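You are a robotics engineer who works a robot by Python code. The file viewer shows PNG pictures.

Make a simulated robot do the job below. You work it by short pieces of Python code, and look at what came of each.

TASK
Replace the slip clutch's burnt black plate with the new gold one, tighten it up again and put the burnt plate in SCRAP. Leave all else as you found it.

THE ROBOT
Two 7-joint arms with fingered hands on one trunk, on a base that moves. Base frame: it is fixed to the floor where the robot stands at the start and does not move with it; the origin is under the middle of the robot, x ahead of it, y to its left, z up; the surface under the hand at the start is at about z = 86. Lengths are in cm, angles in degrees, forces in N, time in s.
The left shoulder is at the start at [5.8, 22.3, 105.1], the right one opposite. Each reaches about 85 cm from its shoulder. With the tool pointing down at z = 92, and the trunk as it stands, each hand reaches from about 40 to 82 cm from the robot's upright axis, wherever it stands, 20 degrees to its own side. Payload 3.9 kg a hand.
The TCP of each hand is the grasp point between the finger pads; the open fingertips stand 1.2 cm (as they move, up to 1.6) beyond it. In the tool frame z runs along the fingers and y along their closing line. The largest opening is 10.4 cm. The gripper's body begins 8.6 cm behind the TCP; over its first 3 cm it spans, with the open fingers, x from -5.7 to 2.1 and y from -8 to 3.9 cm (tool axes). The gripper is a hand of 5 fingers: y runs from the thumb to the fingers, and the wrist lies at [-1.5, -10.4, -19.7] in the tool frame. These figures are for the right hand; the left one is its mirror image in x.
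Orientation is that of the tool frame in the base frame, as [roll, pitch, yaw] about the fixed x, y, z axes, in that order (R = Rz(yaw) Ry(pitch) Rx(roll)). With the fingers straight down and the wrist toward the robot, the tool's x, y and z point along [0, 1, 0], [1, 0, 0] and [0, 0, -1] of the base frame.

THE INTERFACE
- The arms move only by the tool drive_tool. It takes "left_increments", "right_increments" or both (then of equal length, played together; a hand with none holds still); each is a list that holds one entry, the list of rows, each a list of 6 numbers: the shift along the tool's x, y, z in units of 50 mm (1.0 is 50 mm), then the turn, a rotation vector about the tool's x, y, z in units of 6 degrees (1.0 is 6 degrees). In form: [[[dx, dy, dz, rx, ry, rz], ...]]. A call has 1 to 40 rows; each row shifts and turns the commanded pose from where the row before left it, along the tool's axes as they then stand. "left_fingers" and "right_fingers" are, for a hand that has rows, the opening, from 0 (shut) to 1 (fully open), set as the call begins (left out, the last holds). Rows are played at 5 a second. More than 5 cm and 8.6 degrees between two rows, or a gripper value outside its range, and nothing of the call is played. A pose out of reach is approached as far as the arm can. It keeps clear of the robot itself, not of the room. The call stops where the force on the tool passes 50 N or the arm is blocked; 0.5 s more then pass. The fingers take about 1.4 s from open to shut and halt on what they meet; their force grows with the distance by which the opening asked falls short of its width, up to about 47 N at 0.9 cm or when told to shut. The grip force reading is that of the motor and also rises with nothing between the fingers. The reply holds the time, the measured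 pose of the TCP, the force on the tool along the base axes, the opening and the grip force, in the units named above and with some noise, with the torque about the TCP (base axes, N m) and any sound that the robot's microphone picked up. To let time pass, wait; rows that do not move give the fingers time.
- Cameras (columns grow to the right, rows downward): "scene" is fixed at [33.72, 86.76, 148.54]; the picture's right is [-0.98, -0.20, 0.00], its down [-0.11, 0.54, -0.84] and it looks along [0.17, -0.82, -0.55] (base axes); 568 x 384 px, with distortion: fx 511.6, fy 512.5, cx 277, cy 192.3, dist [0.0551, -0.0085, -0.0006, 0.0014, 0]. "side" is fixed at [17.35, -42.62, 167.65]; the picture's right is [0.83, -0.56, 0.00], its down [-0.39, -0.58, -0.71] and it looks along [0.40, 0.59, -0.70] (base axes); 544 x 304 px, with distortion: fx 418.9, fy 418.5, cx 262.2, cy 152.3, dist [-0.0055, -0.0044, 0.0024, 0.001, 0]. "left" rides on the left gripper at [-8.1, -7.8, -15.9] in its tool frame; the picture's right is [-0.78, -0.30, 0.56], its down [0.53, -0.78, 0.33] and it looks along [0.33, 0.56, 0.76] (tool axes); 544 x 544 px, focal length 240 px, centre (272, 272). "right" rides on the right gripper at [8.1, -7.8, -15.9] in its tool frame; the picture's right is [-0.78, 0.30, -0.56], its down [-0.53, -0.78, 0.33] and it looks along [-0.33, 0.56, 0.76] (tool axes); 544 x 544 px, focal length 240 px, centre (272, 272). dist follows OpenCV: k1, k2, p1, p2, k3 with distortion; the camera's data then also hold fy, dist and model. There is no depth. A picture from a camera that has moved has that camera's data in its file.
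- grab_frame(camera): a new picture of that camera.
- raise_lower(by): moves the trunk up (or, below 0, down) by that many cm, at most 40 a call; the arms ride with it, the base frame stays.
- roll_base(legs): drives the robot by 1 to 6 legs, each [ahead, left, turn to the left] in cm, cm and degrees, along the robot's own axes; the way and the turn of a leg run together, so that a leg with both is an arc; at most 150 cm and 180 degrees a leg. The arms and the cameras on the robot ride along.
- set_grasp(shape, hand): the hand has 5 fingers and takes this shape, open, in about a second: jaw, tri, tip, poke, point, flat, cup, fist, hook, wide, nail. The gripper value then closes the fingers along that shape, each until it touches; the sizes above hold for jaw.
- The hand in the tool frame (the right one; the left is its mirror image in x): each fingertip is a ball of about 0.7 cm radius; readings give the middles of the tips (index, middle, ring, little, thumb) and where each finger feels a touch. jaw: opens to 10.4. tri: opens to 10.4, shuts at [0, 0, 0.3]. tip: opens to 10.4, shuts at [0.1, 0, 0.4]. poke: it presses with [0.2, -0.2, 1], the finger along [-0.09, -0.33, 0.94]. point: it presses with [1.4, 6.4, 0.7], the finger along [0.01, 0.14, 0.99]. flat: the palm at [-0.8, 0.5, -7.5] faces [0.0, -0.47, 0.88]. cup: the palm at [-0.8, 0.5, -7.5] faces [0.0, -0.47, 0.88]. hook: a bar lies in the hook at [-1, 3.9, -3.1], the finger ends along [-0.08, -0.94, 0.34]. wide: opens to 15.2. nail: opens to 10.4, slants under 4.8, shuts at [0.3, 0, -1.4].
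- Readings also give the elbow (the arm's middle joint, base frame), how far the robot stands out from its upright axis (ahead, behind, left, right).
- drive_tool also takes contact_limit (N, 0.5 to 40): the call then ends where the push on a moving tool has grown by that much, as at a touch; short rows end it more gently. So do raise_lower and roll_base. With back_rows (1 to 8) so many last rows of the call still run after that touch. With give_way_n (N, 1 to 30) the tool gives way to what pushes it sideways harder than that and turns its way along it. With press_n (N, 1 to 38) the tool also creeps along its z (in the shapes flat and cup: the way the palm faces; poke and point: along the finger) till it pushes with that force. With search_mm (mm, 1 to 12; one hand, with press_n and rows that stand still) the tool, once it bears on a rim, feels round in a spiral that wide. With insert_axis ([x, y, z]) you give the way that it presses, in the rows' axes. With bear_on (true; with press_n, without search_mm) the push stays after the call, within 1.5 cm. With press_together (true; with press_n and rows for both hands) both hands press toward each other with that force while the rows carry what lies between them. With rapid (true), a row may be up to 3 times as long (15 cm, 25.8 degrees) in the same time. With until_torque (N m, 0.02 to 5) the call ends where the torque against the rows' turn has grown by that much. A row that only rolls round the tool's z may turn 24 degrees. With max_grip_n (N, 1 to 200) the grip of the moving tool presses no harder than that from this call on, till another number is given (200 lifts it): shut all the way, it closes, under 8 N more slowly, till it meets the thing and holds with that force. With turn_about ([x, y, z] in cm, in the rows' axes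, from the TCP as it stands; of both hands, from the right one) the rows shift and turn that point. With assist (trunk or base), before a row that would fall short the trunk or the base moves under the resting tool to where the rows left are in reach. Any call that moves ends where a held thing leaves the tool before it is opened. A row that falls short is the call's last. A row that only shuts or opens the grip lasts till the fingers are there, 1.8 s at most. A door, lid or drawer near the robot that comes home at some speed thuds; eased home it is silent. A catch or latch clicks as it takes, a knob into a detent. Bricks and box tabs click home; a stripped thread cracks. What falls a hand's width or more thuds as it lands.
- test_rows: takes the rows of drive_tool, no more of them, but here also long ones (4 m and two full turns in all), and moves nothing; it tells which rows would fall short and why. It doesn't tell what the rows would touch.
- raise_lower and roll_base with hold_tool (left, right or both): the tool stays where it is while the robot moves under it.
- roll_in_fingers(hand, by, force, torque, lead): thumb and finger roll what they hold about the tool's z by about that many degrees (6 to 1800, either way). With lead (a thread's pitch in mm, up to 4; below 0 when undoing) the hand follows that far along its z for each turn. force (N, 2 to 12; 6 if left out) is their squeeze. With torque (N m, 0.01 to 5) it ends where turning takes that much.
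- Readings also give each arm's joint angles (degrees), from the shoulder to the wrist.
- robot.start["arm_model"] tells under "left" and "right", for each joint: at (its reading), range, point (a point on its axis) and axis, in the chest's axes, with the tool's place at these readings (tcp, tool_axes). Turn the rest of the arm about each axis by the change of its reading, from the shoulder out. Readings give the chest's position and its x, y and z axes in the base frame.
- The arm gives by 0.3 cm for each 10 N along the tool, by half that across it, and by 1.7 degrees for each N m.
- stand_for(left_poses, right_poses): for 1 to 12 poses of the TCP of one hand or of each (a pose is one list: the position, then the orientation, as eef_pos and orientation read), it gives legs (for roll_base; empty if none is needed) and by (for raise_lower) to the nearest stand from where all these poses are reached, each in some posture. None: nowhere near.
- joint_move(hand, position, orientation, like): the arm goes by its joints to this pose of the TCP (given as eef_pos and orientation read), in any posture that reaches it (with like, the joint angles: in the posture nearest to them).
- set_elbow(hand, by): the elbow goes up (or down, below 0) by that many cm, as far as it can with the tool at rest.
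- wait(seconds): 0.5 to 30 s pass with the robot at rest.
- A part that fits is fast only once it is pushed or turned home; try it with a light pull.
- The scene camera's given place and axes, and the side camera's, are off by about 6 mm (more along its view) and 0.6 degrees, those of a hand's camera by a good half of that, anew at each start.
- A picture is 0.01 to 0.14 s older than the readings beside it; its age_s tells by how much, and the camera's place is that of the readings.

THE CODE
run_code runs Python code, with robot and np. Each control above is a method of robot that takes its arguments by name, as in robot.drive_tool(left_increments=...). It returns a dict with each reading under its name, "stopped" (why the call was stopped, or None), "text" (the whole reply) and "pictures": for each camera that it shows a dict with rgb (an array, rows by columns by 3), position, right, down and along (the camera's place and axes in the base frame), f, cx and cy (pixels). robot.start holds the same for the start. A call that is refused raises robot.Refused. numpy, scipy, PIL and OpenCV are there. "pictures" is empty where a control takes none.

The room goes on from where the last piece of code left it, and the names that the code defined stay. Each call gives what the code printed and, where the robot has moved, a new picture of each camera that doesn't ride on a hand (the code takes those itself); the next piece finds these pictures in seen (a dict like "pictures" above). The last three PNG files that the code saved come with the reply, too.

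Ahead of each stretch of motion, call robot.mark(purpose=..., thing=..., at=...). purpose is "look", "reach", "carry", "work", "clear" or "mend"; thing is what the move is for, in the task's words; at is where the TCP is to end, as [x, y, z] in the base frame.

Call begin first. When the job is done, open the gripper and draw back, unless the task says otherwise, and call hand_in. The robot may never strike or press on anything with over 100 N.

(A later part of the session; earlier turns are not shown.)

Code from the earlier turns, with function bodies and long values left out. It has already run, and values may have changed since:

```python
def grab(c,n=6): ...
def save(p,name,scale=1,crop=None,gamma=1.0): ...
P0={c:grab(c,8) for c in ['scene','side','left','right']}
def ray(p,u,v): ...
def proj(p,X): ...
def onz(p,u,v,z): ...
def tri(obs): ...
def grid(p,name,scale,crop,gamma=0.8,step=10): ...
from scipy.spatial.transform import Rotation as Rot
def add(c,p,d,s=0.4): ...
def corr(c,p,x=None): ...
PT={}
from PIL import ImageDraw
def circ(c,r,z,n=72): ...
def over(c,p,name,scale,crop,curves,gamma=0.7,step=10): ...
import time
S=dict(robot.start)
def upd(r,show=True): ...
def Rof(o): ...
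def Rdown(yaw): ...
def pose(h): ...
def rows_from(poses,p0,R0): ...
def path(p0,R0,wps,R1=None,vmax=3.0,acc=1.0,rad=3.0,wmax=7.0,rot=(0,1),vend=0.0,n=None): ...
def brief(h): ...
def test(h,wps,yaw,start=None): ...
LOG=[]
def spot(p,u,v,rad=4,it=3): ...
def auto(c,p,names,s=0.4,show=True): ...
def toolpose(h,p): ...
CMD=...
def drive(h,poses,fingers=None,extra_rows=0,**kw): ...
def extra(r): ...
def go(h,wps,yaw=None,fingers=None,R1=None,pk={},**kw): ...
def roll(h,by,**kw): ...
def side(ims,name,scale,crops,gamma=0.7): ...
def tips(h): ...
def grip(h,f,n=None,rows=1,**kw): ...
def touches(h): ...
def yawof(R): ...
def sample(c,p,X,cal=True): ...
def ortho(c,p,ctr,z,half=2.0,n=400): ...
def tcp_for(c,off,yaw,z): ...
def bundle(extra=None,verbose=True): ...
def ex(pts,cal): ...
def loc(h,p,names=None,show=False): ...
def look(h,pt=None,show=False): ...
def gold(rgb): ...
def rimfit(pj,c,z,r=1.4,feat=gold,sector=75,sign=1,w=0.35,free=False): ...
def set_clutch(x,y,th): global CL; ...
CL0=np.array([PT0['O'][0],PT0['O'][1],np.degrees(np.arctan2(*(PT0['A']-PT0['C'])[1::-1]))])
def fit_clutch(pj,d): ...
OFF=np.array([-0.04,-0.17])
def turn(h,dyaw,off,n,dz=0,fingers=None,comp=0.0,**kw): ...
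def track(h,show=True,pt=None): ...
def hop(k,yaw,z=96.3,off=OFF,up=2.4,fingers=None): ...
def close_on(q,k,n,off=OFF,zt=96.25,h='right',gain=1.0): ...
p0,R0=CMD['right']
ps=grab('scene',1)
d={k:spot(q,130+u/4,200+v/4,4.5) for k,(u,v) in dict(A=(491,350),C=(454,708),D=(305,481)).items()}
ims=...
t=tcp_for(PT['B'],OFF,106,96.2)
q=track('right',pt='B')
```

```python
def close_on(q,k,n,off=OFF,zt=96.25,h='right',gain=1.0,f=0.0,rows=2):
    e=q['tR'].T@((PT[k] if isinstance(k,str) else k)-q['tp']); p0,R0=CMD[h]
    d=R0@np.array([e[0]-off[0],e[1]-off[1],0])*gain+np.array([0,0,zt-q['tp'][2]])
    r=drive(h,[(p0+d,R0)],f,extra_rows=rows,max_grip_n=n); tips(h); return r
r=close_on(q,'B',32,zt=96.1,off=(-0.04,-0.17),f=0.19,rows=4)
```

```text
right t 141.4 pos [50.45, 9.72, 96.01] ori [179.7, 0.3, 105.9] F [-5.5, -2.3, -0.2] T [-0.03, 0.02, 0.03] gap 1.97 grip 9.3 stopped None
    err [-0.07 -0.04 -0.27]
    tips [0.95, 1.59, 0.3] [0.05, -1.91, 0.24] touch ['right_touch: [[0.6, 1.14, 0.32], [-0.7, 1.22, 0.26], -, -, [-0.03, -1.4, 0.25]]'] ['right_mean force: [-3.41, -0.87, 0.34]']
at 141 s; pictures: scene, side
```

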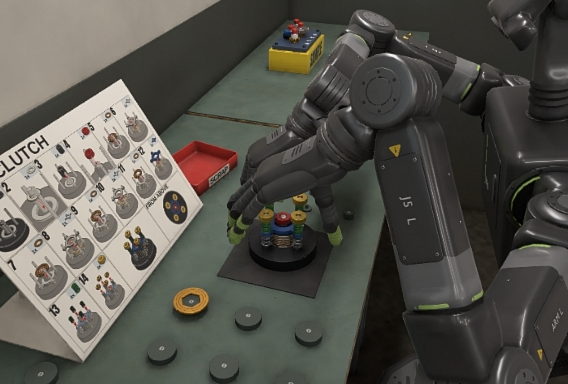

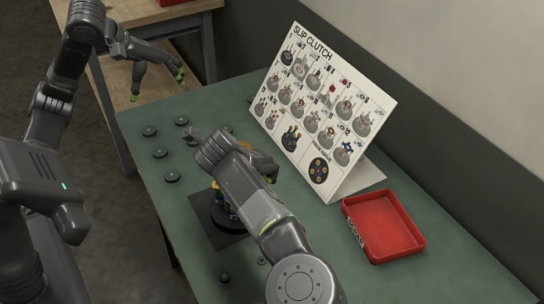

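```python
p0,R0=CMD['right']
r=drive('right',[(p0+R0@np.array([0,-0.12,0]),R0)],0.135,extra_rows=3,max_grip_n=34); tips('right')
robot.mark(purpose='work',thing='fourth thumb nut: crack it loose',at=[float(PT['B'][0]),float(PT['B'][1]),96.1])
if 22<S['right_grasp_force']<36:
    r=turn('right',36,(-0.04,-0.1),8,comp=-0.1,until_torque=0.6)
    q=track('right',pt='B'); print(S['right_fingertips'][1])
```

```text
right t 142.8 pos [50.42, 9.73, 96.06] ori [179.7, 0.2, 106.0] F [-2.5, -0.8, 0.4] T [0.05, 0.06, 0.03] gap 1.68 grip 17.5 stopped None
    err [ 0.02  0.   -0.22]
    tips [0.92, 1.51, 0.41] [0.05, -1.91, 0.24] touch ['right_touch: [[0.72, 1.23, 0.4], [-0.7, 1.13, 0.29], -, -, [-0.02, -1.4, 0.29]]'] ['right_mean force: [-2.58, -0.79, 0.22]']
at 143 s; pictures: scene, side
```

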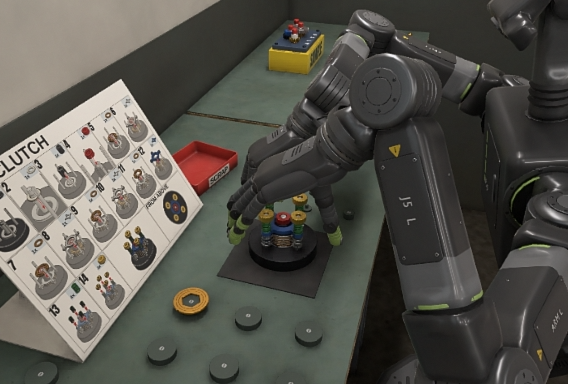

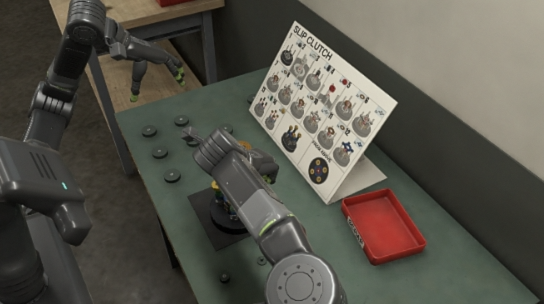

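```python
r=grip('right',0.09,32,rows=3)
if 22<S['right_grasp_force']<36:
    r=turn('right',36,(-0.04,-0.1),8,comp=-0.1,until_torque=0.6)
    q=track('right',pt='B'); print(S['right_fingertips'][1])
```

```text
right t 143.5 pos [50.41, 9.68, 96.06] ori [179.7, 0.1, 105.9] F [-2.6, 0.0, 0.0] T [-0.02, 0.03, 0.0] gap 1.48 grip 31.1 stopped None
    err [ 0.01 -0.05 -0.22]
    tips [1.17, 1.33, 0.37] [-0.02, -1.8, 0.3] touch ['right_touch: [[0.98, 1.06, 0.34], [-0.77, 1.06, 0.26], -, -, [-0.02, -1.47, 0.3]]'] ['right_mean force: [-2.86, 0.23, -0.13]']
right t 145.6 pos [50.52, 9.51, 96.14] ori [-179.8, 0.3, 141.0] F [1.4, -2.9, -0.1] T [0.01, -0.01, -0.36] gap 1.44 grip 26.2 stopped None
    err [ 0.1  -0.19 -0.14]
    tips [1.15, 1.7, 0.35] [0.93, -1.62, 0.36] touch ['right_touch: [[0.93, 1.31, 0.49], [-0.78, 1.02, 0.33], -, -, [0.71, -1.28, 0.31]]'] []
    clutch [47.17 12.15 51.74] tool [50.42  9.47 96.08] [-179.8    0.2  140.9] A C D O gold pm1 pm2 pm3 pfar pn2  maxres 0.4 ('B in tool', [0.21, 0.09, -0.02])
[-1.08, 1.21, 0.14]
at 146 s; pictures: scene, side
```

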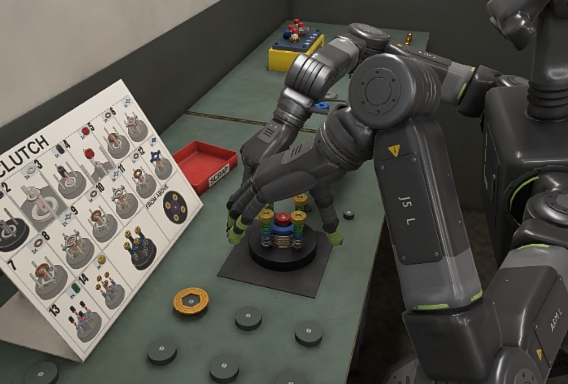

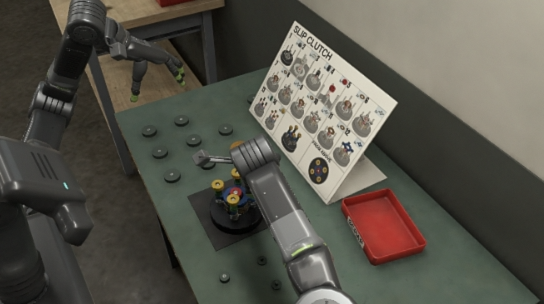

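```python
r=turn('right',10,(0.0,-0.05),4,comp=-0.05,until_torque=0.3)
q=track('right',pt='B'); print(S['right_fingertips'][1])
print([l for l in S['text'].split('\n') if 'allow' in l])
```

```text
right t 147.1 pos [50.43, 9.6, 96.13] ori [-179.9, 0.2, 151.2] F [-1.7, -2.9, -0.5] T [0.04, 0.01, -0.24] gap 1.44 grip 27.3 stopped None
    err [-0.02 -0.09 -0.15]
    tips [1.04, 1.69, 0.3] [0.52, -1.75, 0.27] touch ['right_touch: [[0.73, 1.44, 0.35], [-0.81, 1.23, 0.32], -, -, [0.35, -1.16, 0.22]]'] []
    clutch [47.23 12.17 51.84] tool [50.38  9.57 96.13] [-179.9    0.3  151.2] A C D O gold pm1 pm2 pm3 pfar pn1 pn2  maxres 0.3 ('B in tool', [0.06, 0.11, 0.03])
[-0.95, 1.43, 0.28]
["right joints allow a turn about the tool's z of: [130.0, 0.0]"]
at 147 s; pictures: scene, side
```

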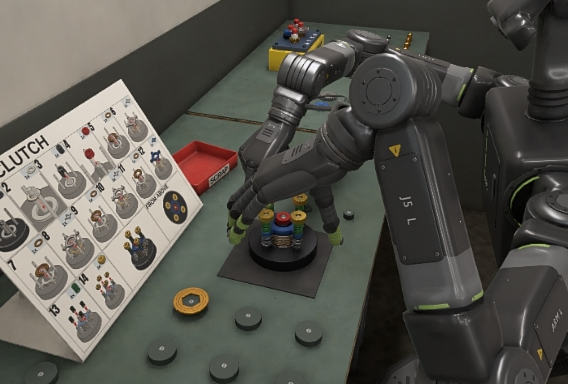

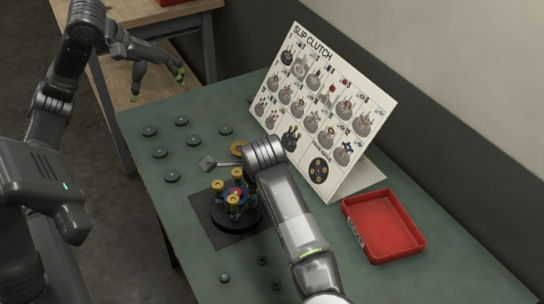

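```python
r=grip('right',0.37,rows=1)
r=go('right',[tcp_for(PT['B'],(-0.04,-0.05),85,96.25)],85,pk=dict(wmax=8))
q=track('right',pt='B')
r=close_on(q,'B',34,zt=96.1,off=(0.0,-0.03),f=0.075,rows=4)
r=turn('right',32,(0.0,-0.03),7,comp=-0.12,until_torque=0.6)
q=track('right',pt='B'); print(S['right_fingertips'][1])
```

```text
right t 148.6 pos [50.46, 9.72, 96.15] ori [-179.9, 0.2, 151.7] F [-0.1, 0.9, 1.1] T [-0.02, -0.02, 0.0] gap 3.99 grip 0.1 stopped None
    err [ 0.01  0.03 -0.13]
    tips [0.95, 2.72, 0.43] [-0.01, -2.59, 0.35] touch [] ['right_mean force: [-1.27, -0.24, -0.36]']
right t 151.4 pos [50.51, 9.77, 96.11] ori [-180.0, 0.0, 84.7] F [-0.1, 0.9, 0.3] T [0.01, 0.02, -0.04] gap 3.96 grip 0.1 stopped None
    err [ 0.08  0.03 -0.14]
    clutch [47.12 12.15 51.83] tool [50.35  9.71 96.18] [-1.80e+02  1.00e-01  8.45e+01] A C D O gold  maxres 0.4 ('B in tool', [-0.04, -0.07, 0.08])
right t 153.5 pos [50.42, 9.64, 95.86] ori [-179.9, 0.0, 84.7] F [-1.1, 1.4, 0.4] T [-0.01, -0.03, 0.03] gap 1.29 grip 26.6 stopped None
    err [ 0.04 -0.06 -0.31]
    tips [1.12, 1.46, 0.38] [-0.06, -1.84, 0.31] touch ['right_touch: [[0.98, 1.08, 0.49], [-0.63, 1.13, 0.41], -, -, [-0.07, -1.27, 0.29]]'] ['right_mean force: [-2.25, 0.18, 0.56]']
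right t 155.5 pos [50.37, 9.49, 96.07] ori [-180.0, 0.1, 116.8] F [-1.6, -0.5, 0.5] T [0.01, -0.02, -0.05] gap 1.43 grip 35.0 stopped None
    err [-0.06 -0.12 -0.1 ]
    tips [0.86, 1.69, 0.49] [0.2, -1.77, 0.31] touch ['right_touch: [[0.68, 1.3, 0.54], [-1.0, 0.9, 0.32], -, -, [0.19, -1.25, 0.32]]'] []
    clutch [47.15 12.18 51.73] tool [50.33  9.55 96.  ] [1.799e+02 1.000e-01 1.167e+02] A C D O gold pm1 pfar  maxres 0.4 ('B in tool', [0.15, 0.03, -0.11])
[-1.19, 1.29, 0.34]
at 155 s; pictures: scene, side
```

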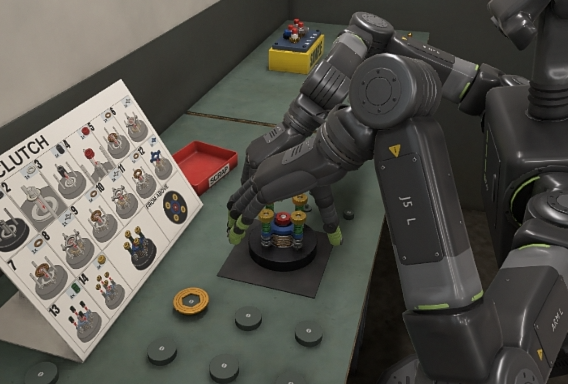

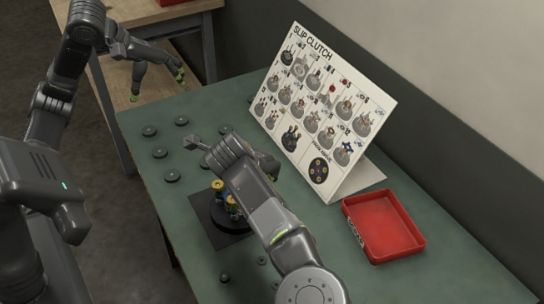

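```python
r=turn('right',30,(0.05,-0.03),5,comp=0.05,until_torque=0.5,fingers=0.14)
q=track('right',pt='B'); print(S['right_fingertips'][1])
print({k:rimfit(q,PT[k],96.3) for k in 'ABCD'})
```

```text
right t 156.9 pos [50.51, 9.59, 95.97] ori [-179.7, 0.4, 146.5] F [4.2, -0.5, 0.4] T [0.0, -0.02, -0.02] gap 1.67 grip 12.9 stopped None
    err [ 0.11 -0.07 -0.2 ]
    tips [0.97, 1.66, 0.52] [0.2, -1.77, 0.31] touch ['right_touch: [[0.94, 1.28, 0.43], [-0.59, 1.05, 0.29], -, -, [0.34, -1.34, 0.25]]'] []
    clutch [47.14 12.13 51.67] tool [50.49  9.48 95.99] [-179.8    0.4  146.4] A C D O gold pm1 pm2 pm3 pfar pn1 pn2  maxres 0.5 ('B in tool', [0.27, 0.03, -0.11])
[-0.94, 1.37, 0.26]
{'A': (96.297, 20), 'B': (96.282, 16), 'C': (96.549, 13), 'D': (96.417, 19)}
at 157 s; pictures: scene, side
```

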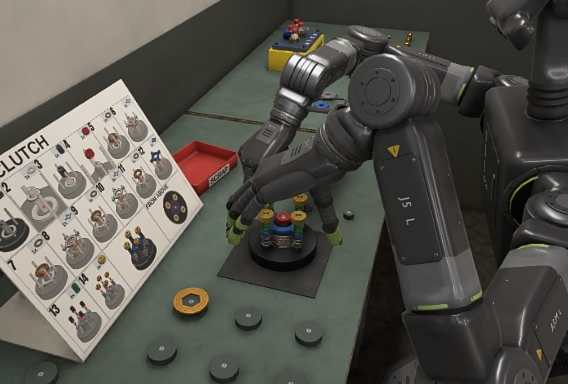

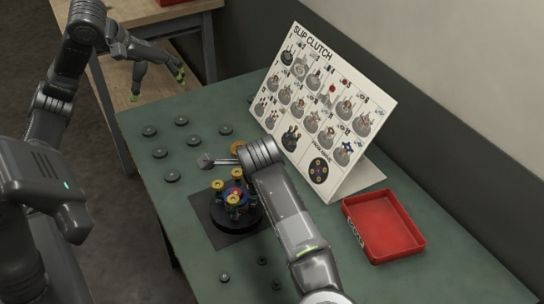

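```python
robot.mark(purpose='reach',thing='fourth thumb nut: change to a fingertip pinch to spin it off',at=[float(PT['B'][0]),float(PT['B'][1]),96.2])
r=grip('right',0.37,rows=1)
CMD['right']=(CMD['right'][0]+np.array([0.0,0.0,-0.15]),CMD['right'][1])
OFT=np.array([0.03,-0.2])
t=tcp_for(PT['B'],OFT,108,96.2)
r=go('right',[t+[0,0,2.0]],108,pk=dict(vmax=0.8,acc=0.4,rot=(0.1,1),wmax=8))
r=upd(robot.set_grasp(shape='tip',hand='right')); brief('right')
r=grip('right',0.40,rows=1)
r=go('right',[t],108,pk=dict(vmax=0.8,acc=0.4))
q=track('right',pt='B'); print(S['right_fingertips'])
```

```text
right t 158.5 pos [50.48, 9.63, 96.09] ori [180.0, 0.1, 146.7] F [0.5, 0.4, 0.0] T [-0.02, 0.01, -0.02] gap 3.96 grip 0.0 stopped None
    err [ 0.08 -0.03 -0.08]
    tips [0.93, 2.64, 0.42] [-0.01, -2.73, 0.32] touch [] ['right_mean force: [1.65, -0.45, -0.43]']
right t 160.4 pos [50.53, 9.54, 98.25] ori [-180.0, -0.1, 107.9] F [0.0, 0.2, 0.2] T [-0.03, 0.05, 0.01] gap 3.9 grip 0.0 stopped None
    err [ 0.05 -0.14  0.05]
right t 161.3 pos [50.55, 9.54, 98.22] ori [-179.9, 0.0, 108.0] F [-0.3, 0.1, 0.2] T [-0.01, 0.0, 0.01] gap 9.36 grip 0.1 stopped None
right t 163.1 pos [50.56, 9.53, 98.22] ori [-179.9, -0.1, 108.0] F [-0.2, 0.0, -0.5] T [0.02, 0.0, -0.03] gap 3.99 grip 0.1 stopped None
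    err [ 0.08 -0.15  0.02]
    tips [0.01, 2.68, 0.42] [-0.06, -2.85, 0.23] touch [] ['right_mean force: [0.02, 0.05, 0.11]']
right t 164.4 pos [50.47, 9.58, 96.21] ori [-179.9, -0.1, 108.0] F [0.0, 0.5, -0.5] T [0.0, 0.03, 0.0] gap 4.14 grip 0.0 stopped None
    err [-0.01 -0.1   0.01]
    clutch [47.17 12.12 51.85] tool [50.39  9.53 96.25] [-180.    -0.   107.9] A C D O gold pm1 pfar  maxres 0.6 ('B in tool', [0.13, -0.03, 0.15])
[[0.01, 2.68, 0.42], [-0.77, -0.39, -4.62], [-2.5, -0.67, -5.49], [-3.6, -0.81, -6.19], [-0.06, -2.85, 0.23]]
at 164 s; pictures: scene, side
```

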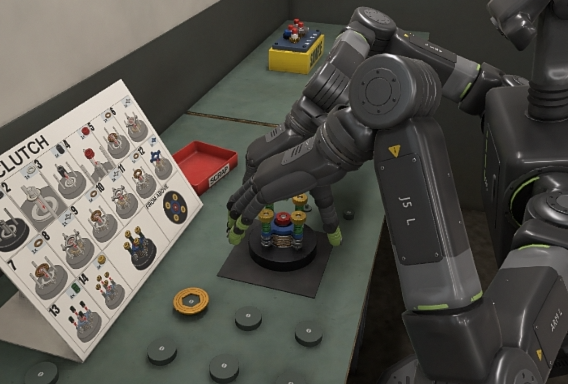

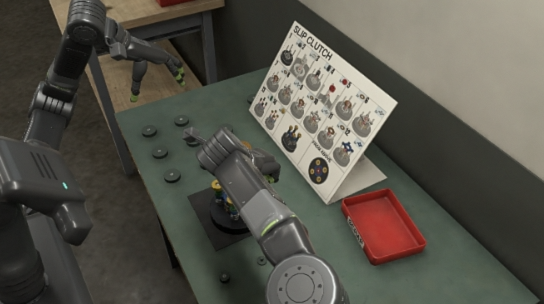

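```python
robot.mark(purpose='work',thing='fourth thumb nut: spin it off',at=[float(PT['B'][0]),float(PT['B'][1]),97.0])
r=roll('right',-360,lead=-1.5)
q=track('right',pt='B')
print({k:rimfit(q,PT[k],96.4) for k in 'ABCD'})
def overj(pj,name,scale,crop,curves,gamma=0.7,step=10):
    im=grid(pj,name,scale,crop,gamma,step); d=ImageDraw.Draw(im)
    for X,col in curves:
        X=np.atleast_2d(X); uv=(proj(pj,X)-crop[:2])*scale
        if len(uv)==1: u,v=uv[0]; d.ellipse([u-3,v-3,u+3,v+3],outline=col)
        else: d.line([tuple(a) for a in uv],fill=col,width=1)
    im.save(name)
overj(q,'b.png',6,(170,240,330,420),[(circ(PT[k],1.4,96.3),'red') for k in 'ABCD'])
```

```text
right t 232.8 pos [50.37, 9.73, 96.19] ori [179.9, 0.1, 107.9] F [-0.2, -0.8, 0.0] T [-0.03, -0.01, -0.02] gap 3.07 grip 0.0 stopped None
    ['fingers rolled: -360.0', 'strokes: 6']
    tips [-0.07, 2.29, 0.44] [0.0, -2.5, 0.32]
    clutch [47.23 12.19 52.  ] tool [50.41  9.73 96.11] [1.799e+02 1.000e-01 1.079e+02] A C D O gold pm1 pfar  maxres 0.6 ('B in tool', [0.0, -0.03, 0.01])
{'A': (96.227, 19), 'B': (96.24, 18), 'C': (96.221, 19), 'D': (96.339, 8)}
at 233 s; pictures: scene, side, b.png
```

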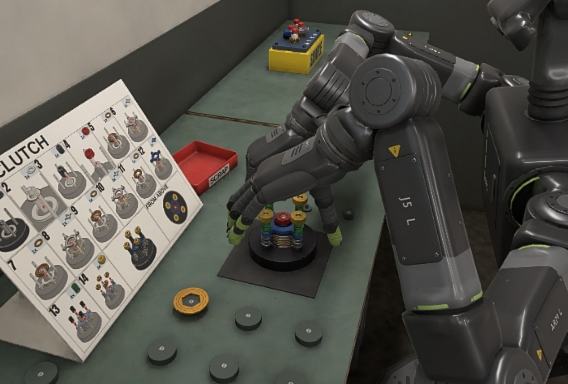

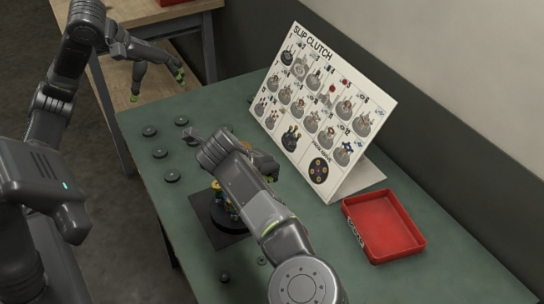

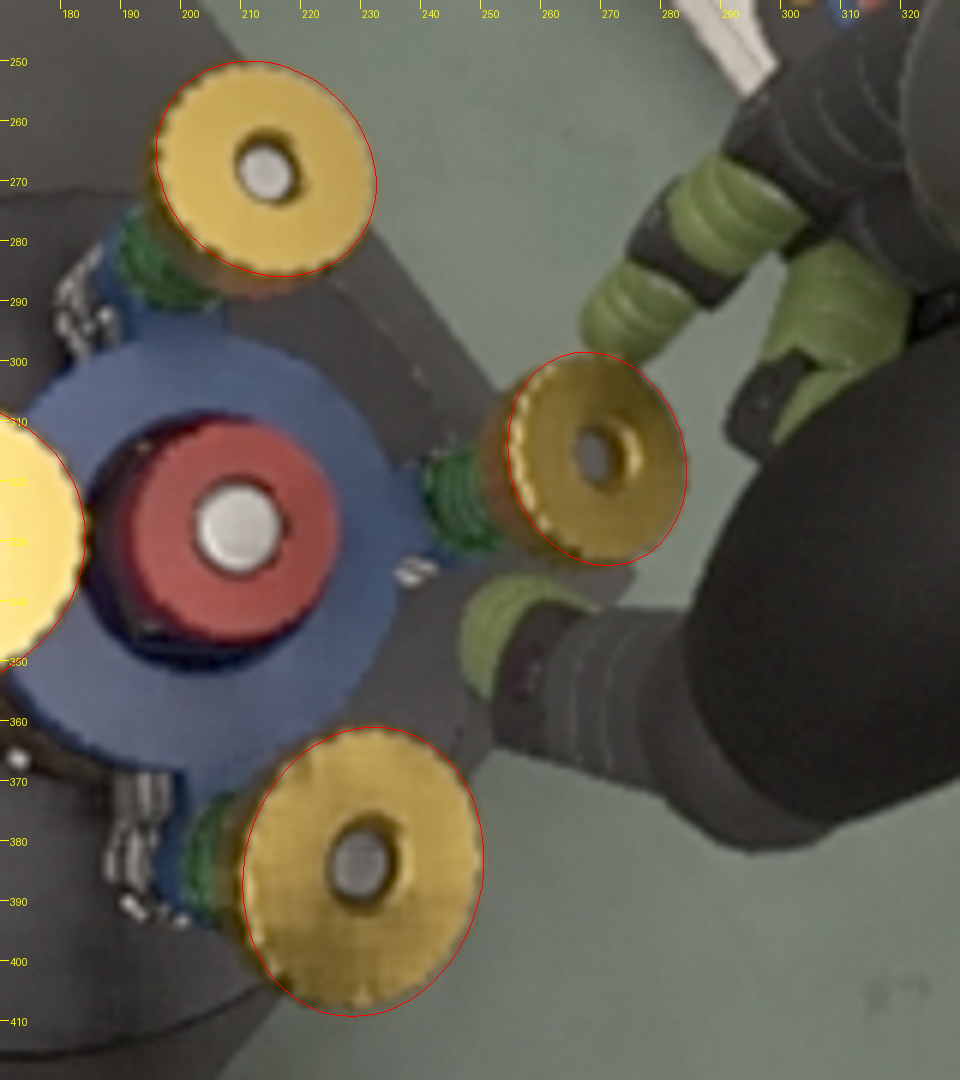

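```python
print(r['text'][-400:])
print([l for t in LOG for l in t.split('\n') if any(w in l.lower() for w in('sound','crack','click','thud','heard','micro'))])
CLs=CL.copy()
ql=track('left')
print({k:rimfit(ql,PT[k],96.35) for k in 'ABCD'})
overj(ql,'a.png',9,(430,125,544,245),[(circ(PT[k],1.4,96.3),'red') for k in 'ABCD'])
ps=grab('side',1)
over('side',ps,'b.png',14,(205,160,275,225),[(circ(PT[k],1.4,96.3),'red') for k in 'ABCD'])
```

```text
[0.0, -2.5, 0.32]]
right_joint angles: [119.3, 8.5, -91.8, 94.9, -106.0, 76.6, -107.5]
right_elbow: [36.74, -25.18, 115.77]
trunk travel left (down, up): [-17.3, 21.9]
robot x, y, heading: [-0.0, 0.05, 0.0]
stands out: [55.1, 42.4, 59.8, 30.1]
chest position: [2.07, 0.22, 105.35]
chest axes: [[0.9851, -0.0003, -0.1718], [0.0, 1.0, -0.002], [0.1718, 0.002, 0.9851]]
fingers rolled: -360.0
strokes: 6
[]
    clutch [47.17 12.24 51.94] tool [ 42.11  36.86 110.13] [-1.799e+02 -1.000e-01  9.000e+01] A B D gold pm1 pm2 pm3 pfar pn1 pn2  maxres 0.2 
{'A': (96.276, 20), 'B': (96.34, 19), 'C': (96.331, 7), 'D': (96.286, 7)}
at 233 s; pictures: a.png, b.png
```

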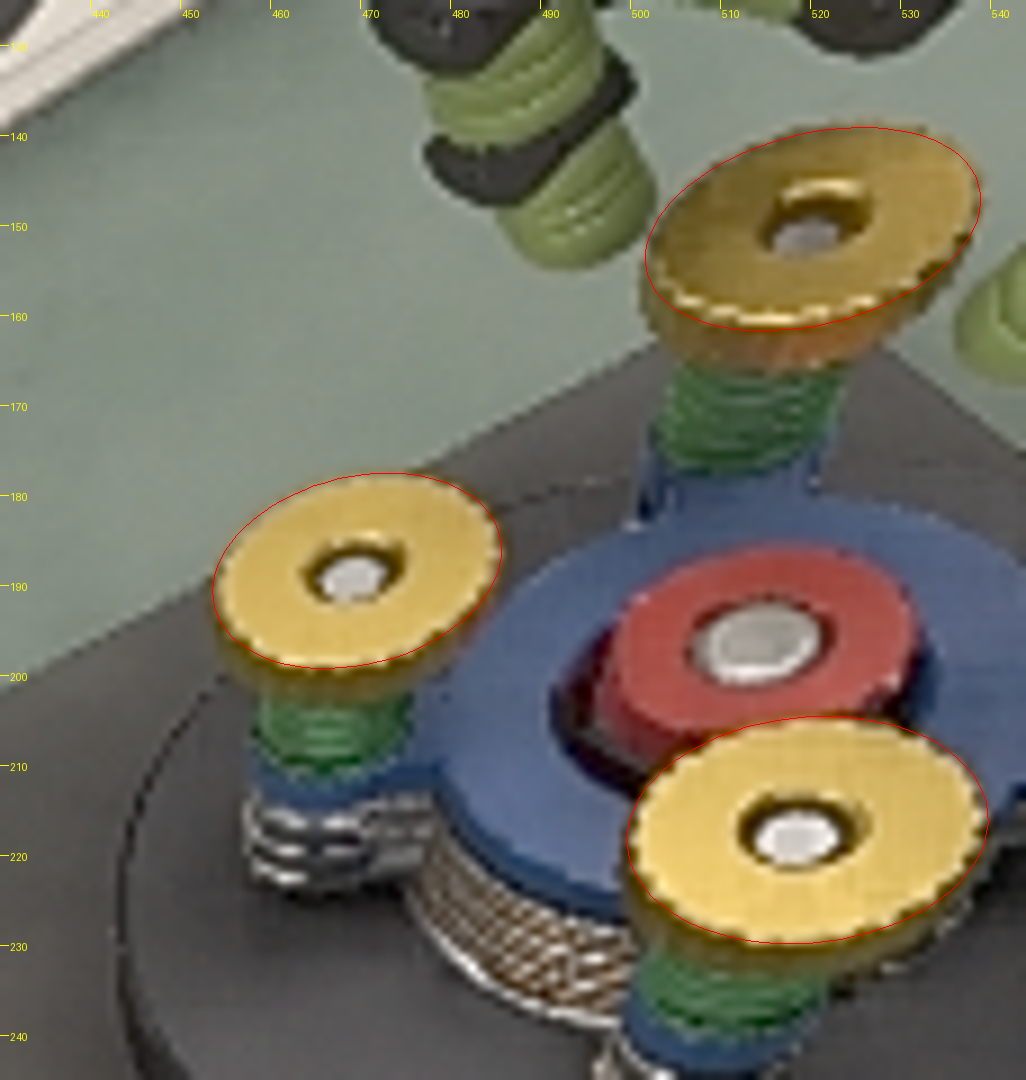

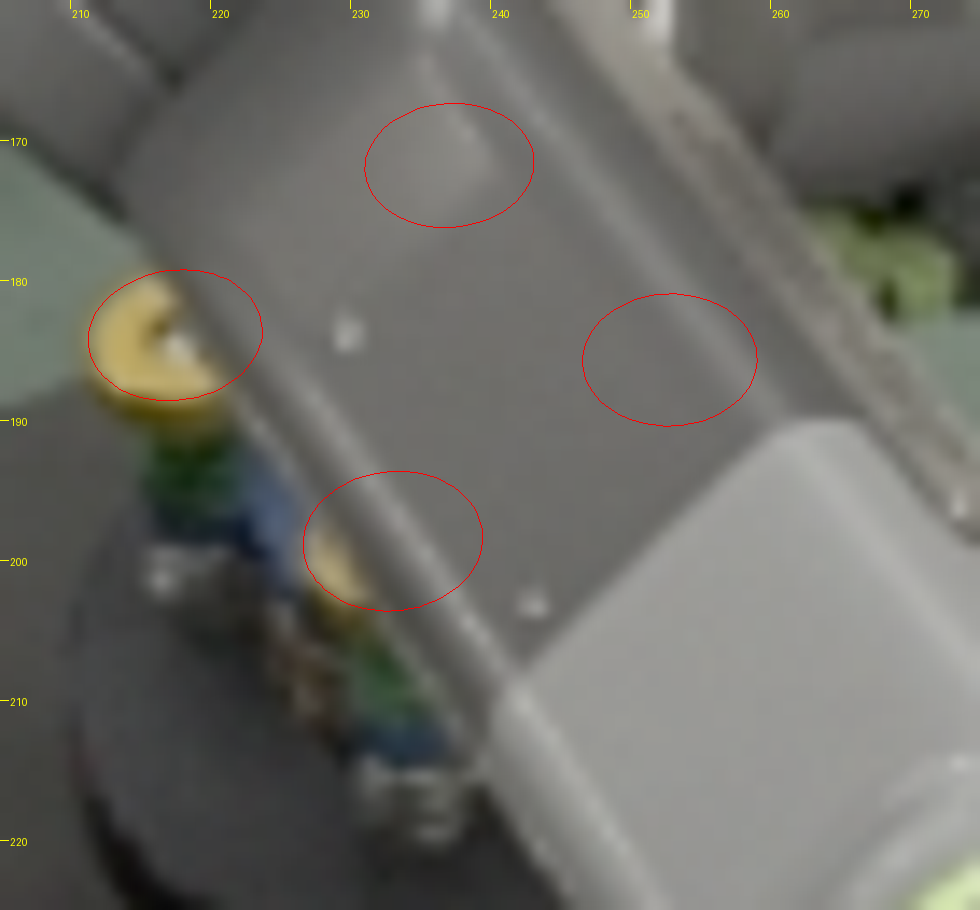

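```python
cl=CL.copy(); set_clutch(*CL0); pj0=loc('left',P0['left'])[0]; print('start',{k:rimfit(pj0,PT[k],96.3) for k in 'ABD'}); set_clutch(*cl)
t0=time.time()
r=roll('right',-1080,lead=-1.25)
print('wall',time.time()-t0)
q=track('right',pt='B')
print({k:rimfit(q,PT[k],96.5) for k in 'B'})
ql=track('left')
print({k:rimfit(ql,PT[k],96.3 if k!='B' else 96.6) for k in 'ABCD'})
overj(ql,'a.png',9,(430,125,544,245),[(circ(PT[k],1.4,96.3),'red') for k in 'ABCD'])
```

```text
start {'A': (96.319, 12), 'B': (96.23, 14), 'D': (96.123, 4)}
right t 298.6 pos [50.6, 9.73, 96.46] ori [-178.9, 0.4, 128.1] F [0.4, -0.7, -1.3] T [-0.04, -0.04, 0.0] gap 3.14 grip 0.0 stopped None
    ['fingers rolled: -380.0', 'strokes: 6']
    tips [-0.07, 2.29, 0.44] [0.04, -2.43, 0.38]
wall 132.53181624412537
    clutch [47.19 12.16 51.89] tool [50.49  9.67 96.38] [-179.1    0.3  128.1] A C D O gold pm1 pm2 pm3 pfar  maxres 0.5 ('B in tool', [0.11, -0.1, 0.28])
{'B': (96.437, 18)}
    clutch [47.16 12.24 51.8 ] tool [ 42.1   36.86 110.14] [-179.9   -0.    90. ] A D gold pm1 pm2 pm3 pfar pn1 pn2  maxres 0.2 
{'A': (96.258, 19), 'B': (96.504, 20), 'C': (96.071, 1), 'D': (96.323, 7)}
at 299 s; pictures: scene, side, a.png
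```

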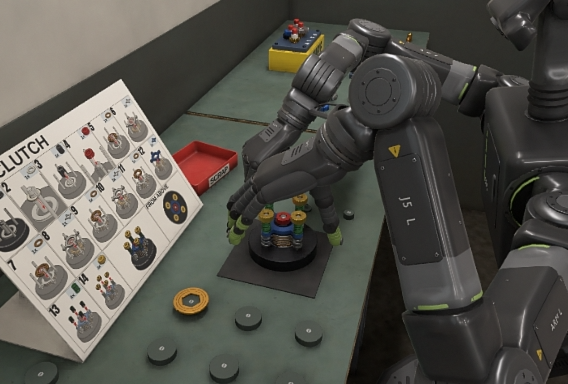

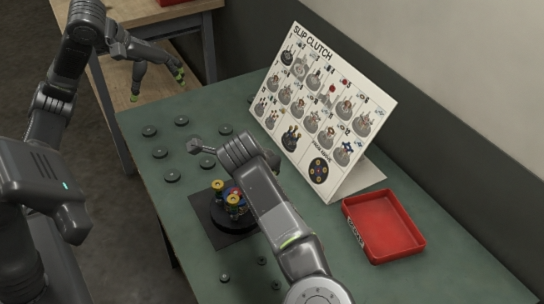

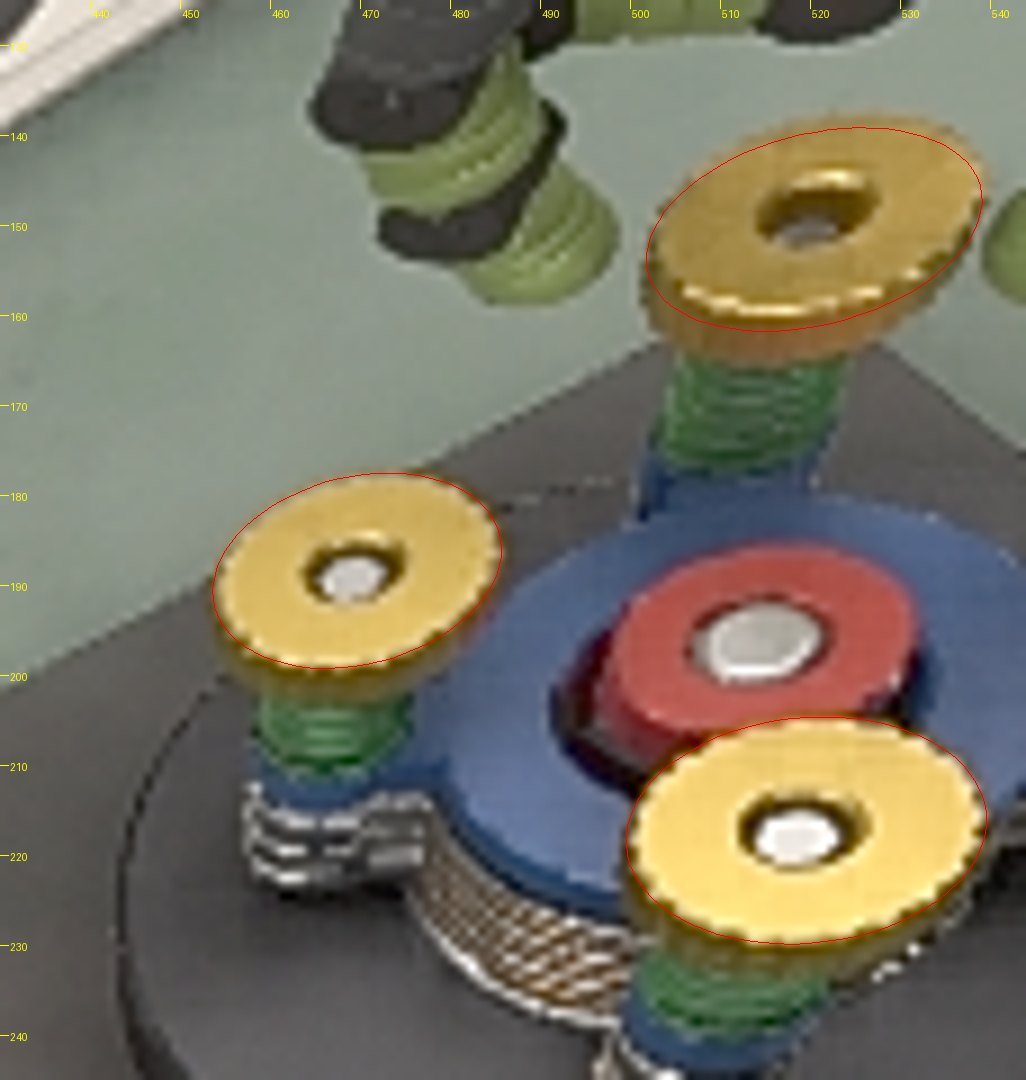

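```python
def status(k,z):
    q=track('right',pt=k); a=rimfit(q,PT[k],z); cl=CL.copy()
    ql=track('left',show=False); b=rimfit(ql,PT[k],z); set_clutch(*cl)
    print('    nut top: right cam',a,'left cam',b); return q,ql
r=roll('right',-1800,lead=-1.5)
q,ql=status('B',96.65)
```

```text
right t 364.6 pos [50.42, 9.71, 96.41] ori [-179.2, 0.7, 128.1] F [0.5, -0.2, -0.1] T [0.0, 0.0, 0.03] gap 3.07 grip 0.1 stopped None
    ['fingers rolled: -360.0', 'strokes: 6']
    tips [-0.07, 2.29, 0.44] [0.04, -2.43, 0.38]
    clutch [47.22 12.16 52.1 ] tool [50.37  9.69 96.53] [-179.1    0.7  128.2] A C D O gold pm1 pm2 pm3 pfar  maxres 0.4 ('B in tool', [0.01, 0.03, 0.43])
    nut top: right cam (96.59, 18) left cam (96.621, 20)
at 365 s; pictures: scene, side
```

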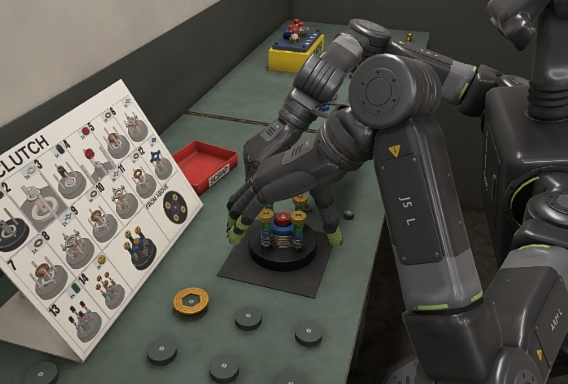

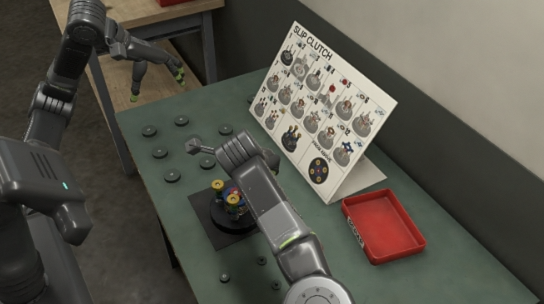

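```python
def unscrew(k,z,n=3,lead=-1.6):
    for i in range(n):
        r=roll('right',-1800,lead=lead); z+=0.13
        q,ql=status(k,z)
        if r['stopped'] or S['right_grasp_force']>1.5: print(r['text']); break
        e=q['tR'].T@(PT[k]-q['tp'])
        if np.hypot(e[0],e[1])>0.4: print('off centre'); break
    return q,ql
q,ql=unscrew('B',96.62,3)
overj(ql,'a.png',9,(430,115,544,235),[(circ(PT[k],1.4,96.3),'red') for k in 'ABCD'])
```

```text
right t 428.4 pos [50.35, 9.72, 97.09] ori [-179.5, 0.4, 128.1] F [-0.5, -0.6, -0.8] T [0.02, -0.02, -0.03] gap 2.14 grip 9.4 stopped it has come off its thread and is still held
    ['fingers rolled: -360.0', 'strokes: 6', 'stopped: it has come off its thread and is still held']
    tips [0.06, 1.87, 0.43] [-0.1, -1.93, 0.31]
    clutch [47.24 12.18 51.89] tool [50.41  9.72 97.04] [-179.5    0.4  128.1] A C D O gold pm1 pm2 pm3 pfar  maxres 0.6 ('B in tool', [0.01, -0.01, 0.94])
    nut top: right cam (96.987, 14) left cam (97.041, 3)
clock: 428.4
left_eef_pos: [41.95, 37.03, 110.01]
left_orientation: [-180.0, 0.1, 89.9]
left_force: [0.6, -0.7, -0.4]
left_torque: [-0.01, 0.01, 0.02]
left_finger_gap: 10.36
left_grasp_force: 0.0
left_shape: jaw
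left_fingertips: [[-0.56, 5.77, 0.34], [1.07, 5.86, 0.36], [2.8, 5.92, -0.05], [4.32, 5.68, -1.88], [0.05, -5.84, 0.16]]
left_joint angles: [94.6, 66.0, -28.2, 110.7, 81.8, -115.9, 33.9]
left_elbow: [20.23, 51.6, 105.42]
right_eef_pos: [50.35, 9.72, 97.09]
right_orientation: [-179.5, 0.4, 128.1]
right_force: [-0.5, -0.6, -0.8]
right_torque: [0.02, -0.02, -0.03]
right_finger_gap: 2.14
right_grasp_force: 9.4
right_shape: tip
right_fingertips: [[0.06, 1.87, 0.43], [-0.75, -0.19, -5.94], [-2.57, -0.47, -6.54], [-3.76, -0.56, -7.12], [-0.1, -1.93, 0.31]]
right_touch: [[0.14, 1.31, 0.34], -, -, -, [0.0, -1.39, 0.33]]
right_joint angles: [115.5, 12.5, -86.9, 93.7, -100.8, 69.6, -132.3]
right_elbow: [37.07, -27.35, 113.57]
trunk travel left (down, up): [-17.3, 21.9]
robot x, y, heading: [-0.0, 0.05, 0.0]
stands out: [56.1, 42.4, 59.8, 32.9]
chest position: [2.08, 0.22, 105.35]
chest axes: [[0.9851, -0.0003, -0.1719], [0.0, 1.0, -0.002], [0.1719, 0.0019, 0.9851]]
fingers rolled: -360.0
strokes: 6
stopped: it has come off its thread and is still held
at 428 s; pictures: scene, side, a.png
```

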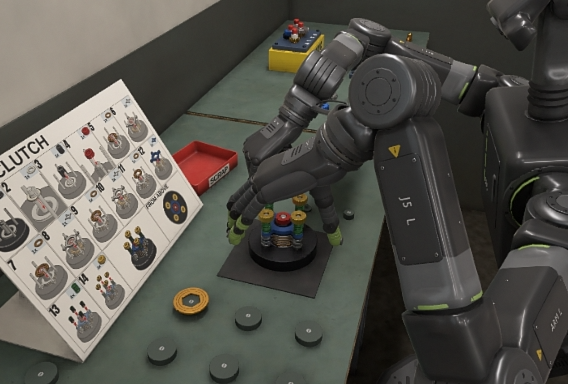

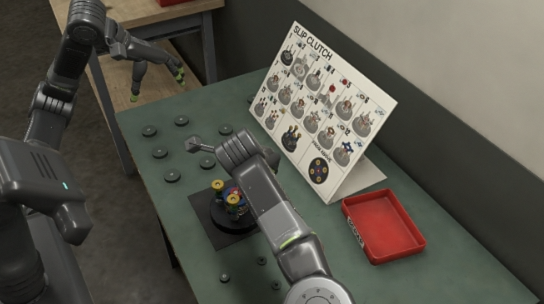

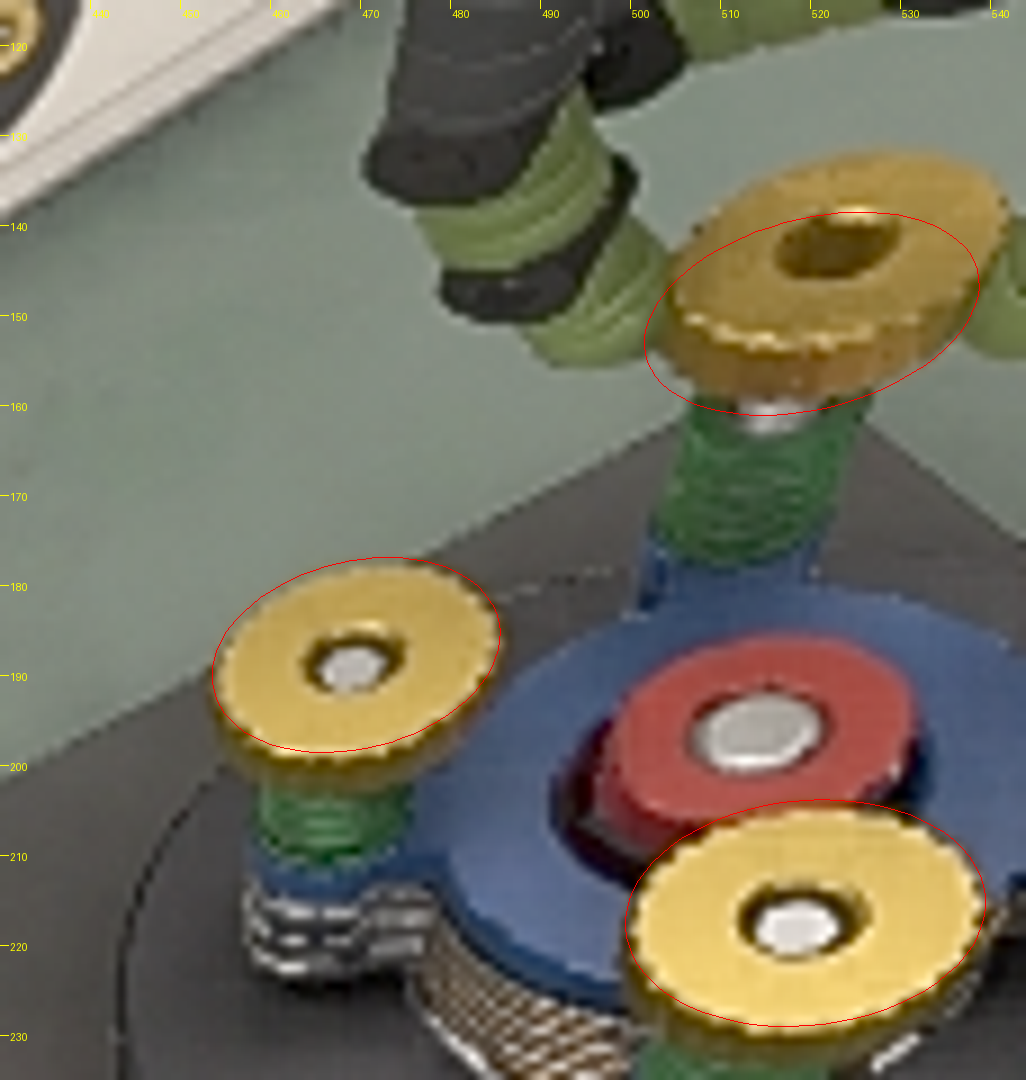

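```python
grid(q,'b.png',8,(230,280,310,360))
X,e=tri([(ql,523.1,142.2),(q,271.3,314.5)]); print('nut top',X,e,'in tool',q['tR'].T@(X-q['tp']))
CMD['right']=(0.5*(pose('right')[0]+q['tp']),pose('right')[1])
NUTPARK={'B':(52.5,-0.8),'C':(52.0,-5.8),'A':(51.5,-10.8),'D':(51.0,-15.8)}
x,y=NUTPARK['B']
robot.mark(purpose='carry',thing='fourth thumb nut to the bench',at=[x,y,87.2])
p0=CMD['right'][0]
r=go('right',[p0+[0,0,2.8],[x,y,97.5],[x,y,88.0]],105,pk=dict(vmax=3,acc=0.7,rad=3.5,rot=(0.15,0.8)))
tips('right')
q=track('right'); overj(q,'a.png',6,(200,260,340,400),[])
ps=grab('scene',1); save(ps,'c.png',8,(230,150,330,240),0.7)
```

```text
nut top [50.22121367  9.81316505 97.63377638] [array([-0.1, -0.3]), array([-0.4,  0.1])] in tool [ 0.18289502 -0.09272085 -0.59824426]
right t 431.3 pos [52.71, -0.62, 87.78] ori [179.8, 0.2, 105.3] F [-0.6, 0.7, 0.0] T [-0.04, 0.0, 0.01] gap 2.02 grip 33.9 stopped None
    err [ 0.21  0.18 -0.22]
    tips [-0.09, 1.87, 0.38] [-0.03, -1.61, 0.18] touch ['right_touch: [[0.01, 1.58, 0.37], -, -, -, [0.0, -1.06, 0.16]]'] []
    clutch [47.21 12.14 51.89] tool [52.57 -0.69 87.91] [179.7   0.2 105.3] C  maxres 0.0
at 431 s; pictures: scene, side, b.png, a.png, c.png
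```

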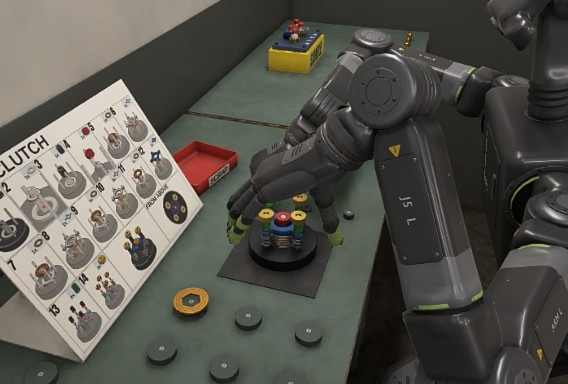

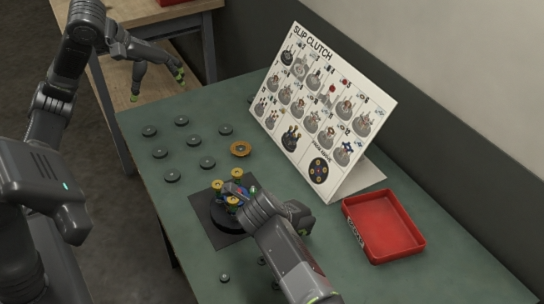

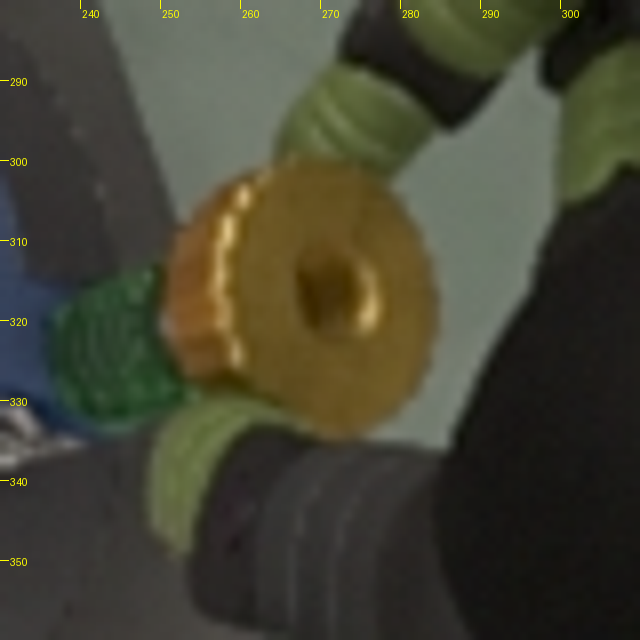

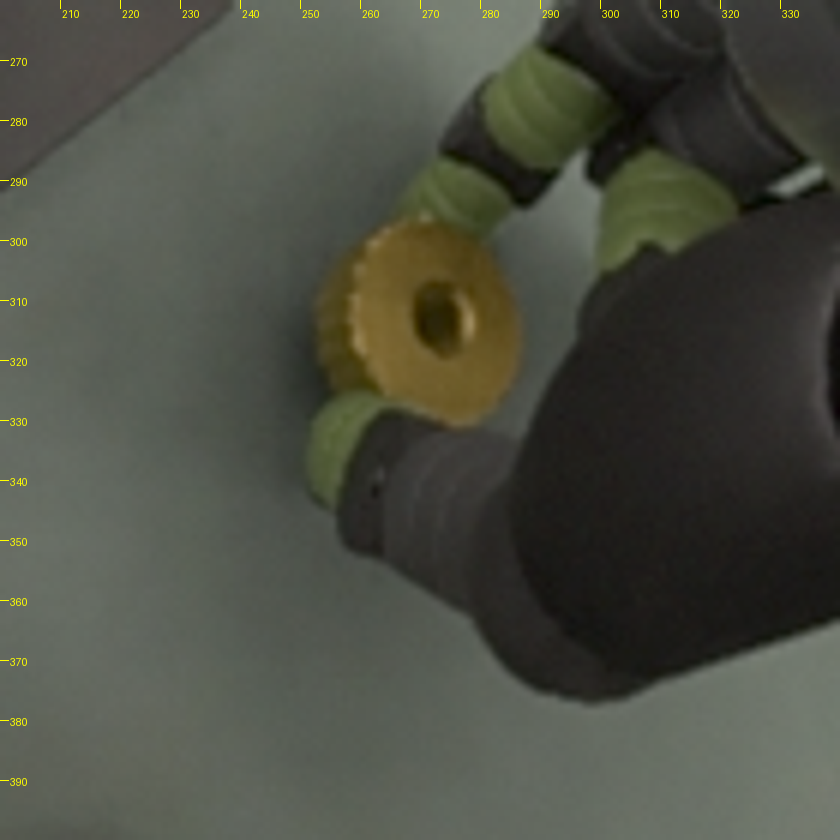

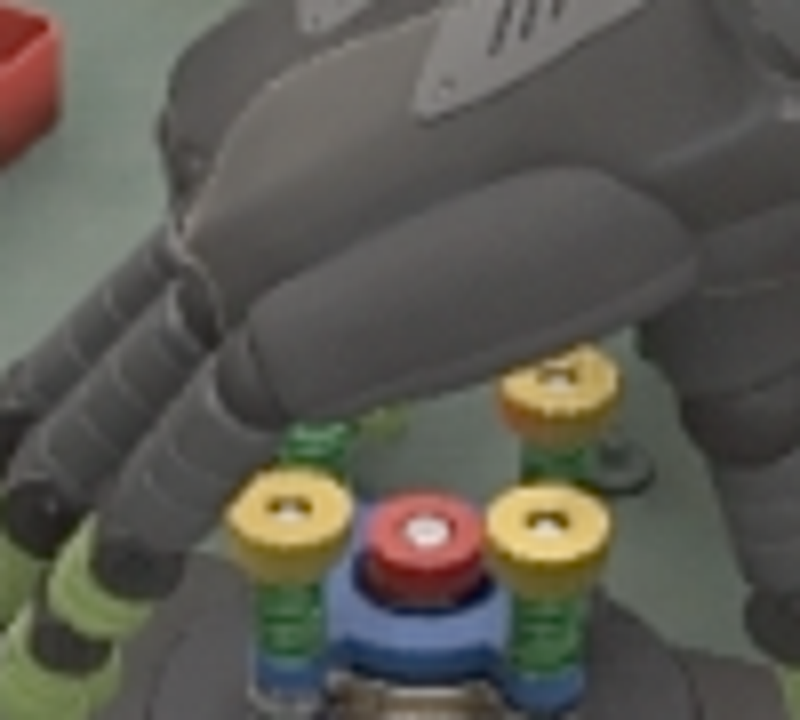

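```python
p0=CMD['right'][0]
r=go('right',[p0+[0,0,-1.1]],pk=dict(n=6,vmax=0.2),contact_limit=2.5,fingers=0.0,max_grip_n=8); tips('right')
q=track('right'); overj(q,'a.png',6,(200,260,340,400),[])
```

```text
right t 433.1 pos [52.59, -0.75, 87.16] ori [179.9, 0.1, 105.3] F [0.2, 0.4, 0.8] T [0.02, 0.08, -0.03] gap 2.09 grip 8.7 stopped stopped in row 6 (right hand): the force on the tool changed by as much as was asked; the commanded pose now lies on the row's line, as far along as the tool got
    ["stopped in row 6 (right hand): the force on the tool changed by as much as was asked; the commanded pose now lies on the row's line, as far along as the tool got"]
    tips [0.01, 1.7, 0.41] [0.07, -2.01, 0.28] touch ['right_touch: [[0.05, 1.28, 0.45], -, -, -, [0.1, -1.61, 0.44]]'] []
    clutch [47.17 12.09 51.9 ] tool [52.53 -0.7  87.17] [179.8   0.2 105.3] C  maxres 0.0
at 433 s; pictures: scene, side, a.png
```

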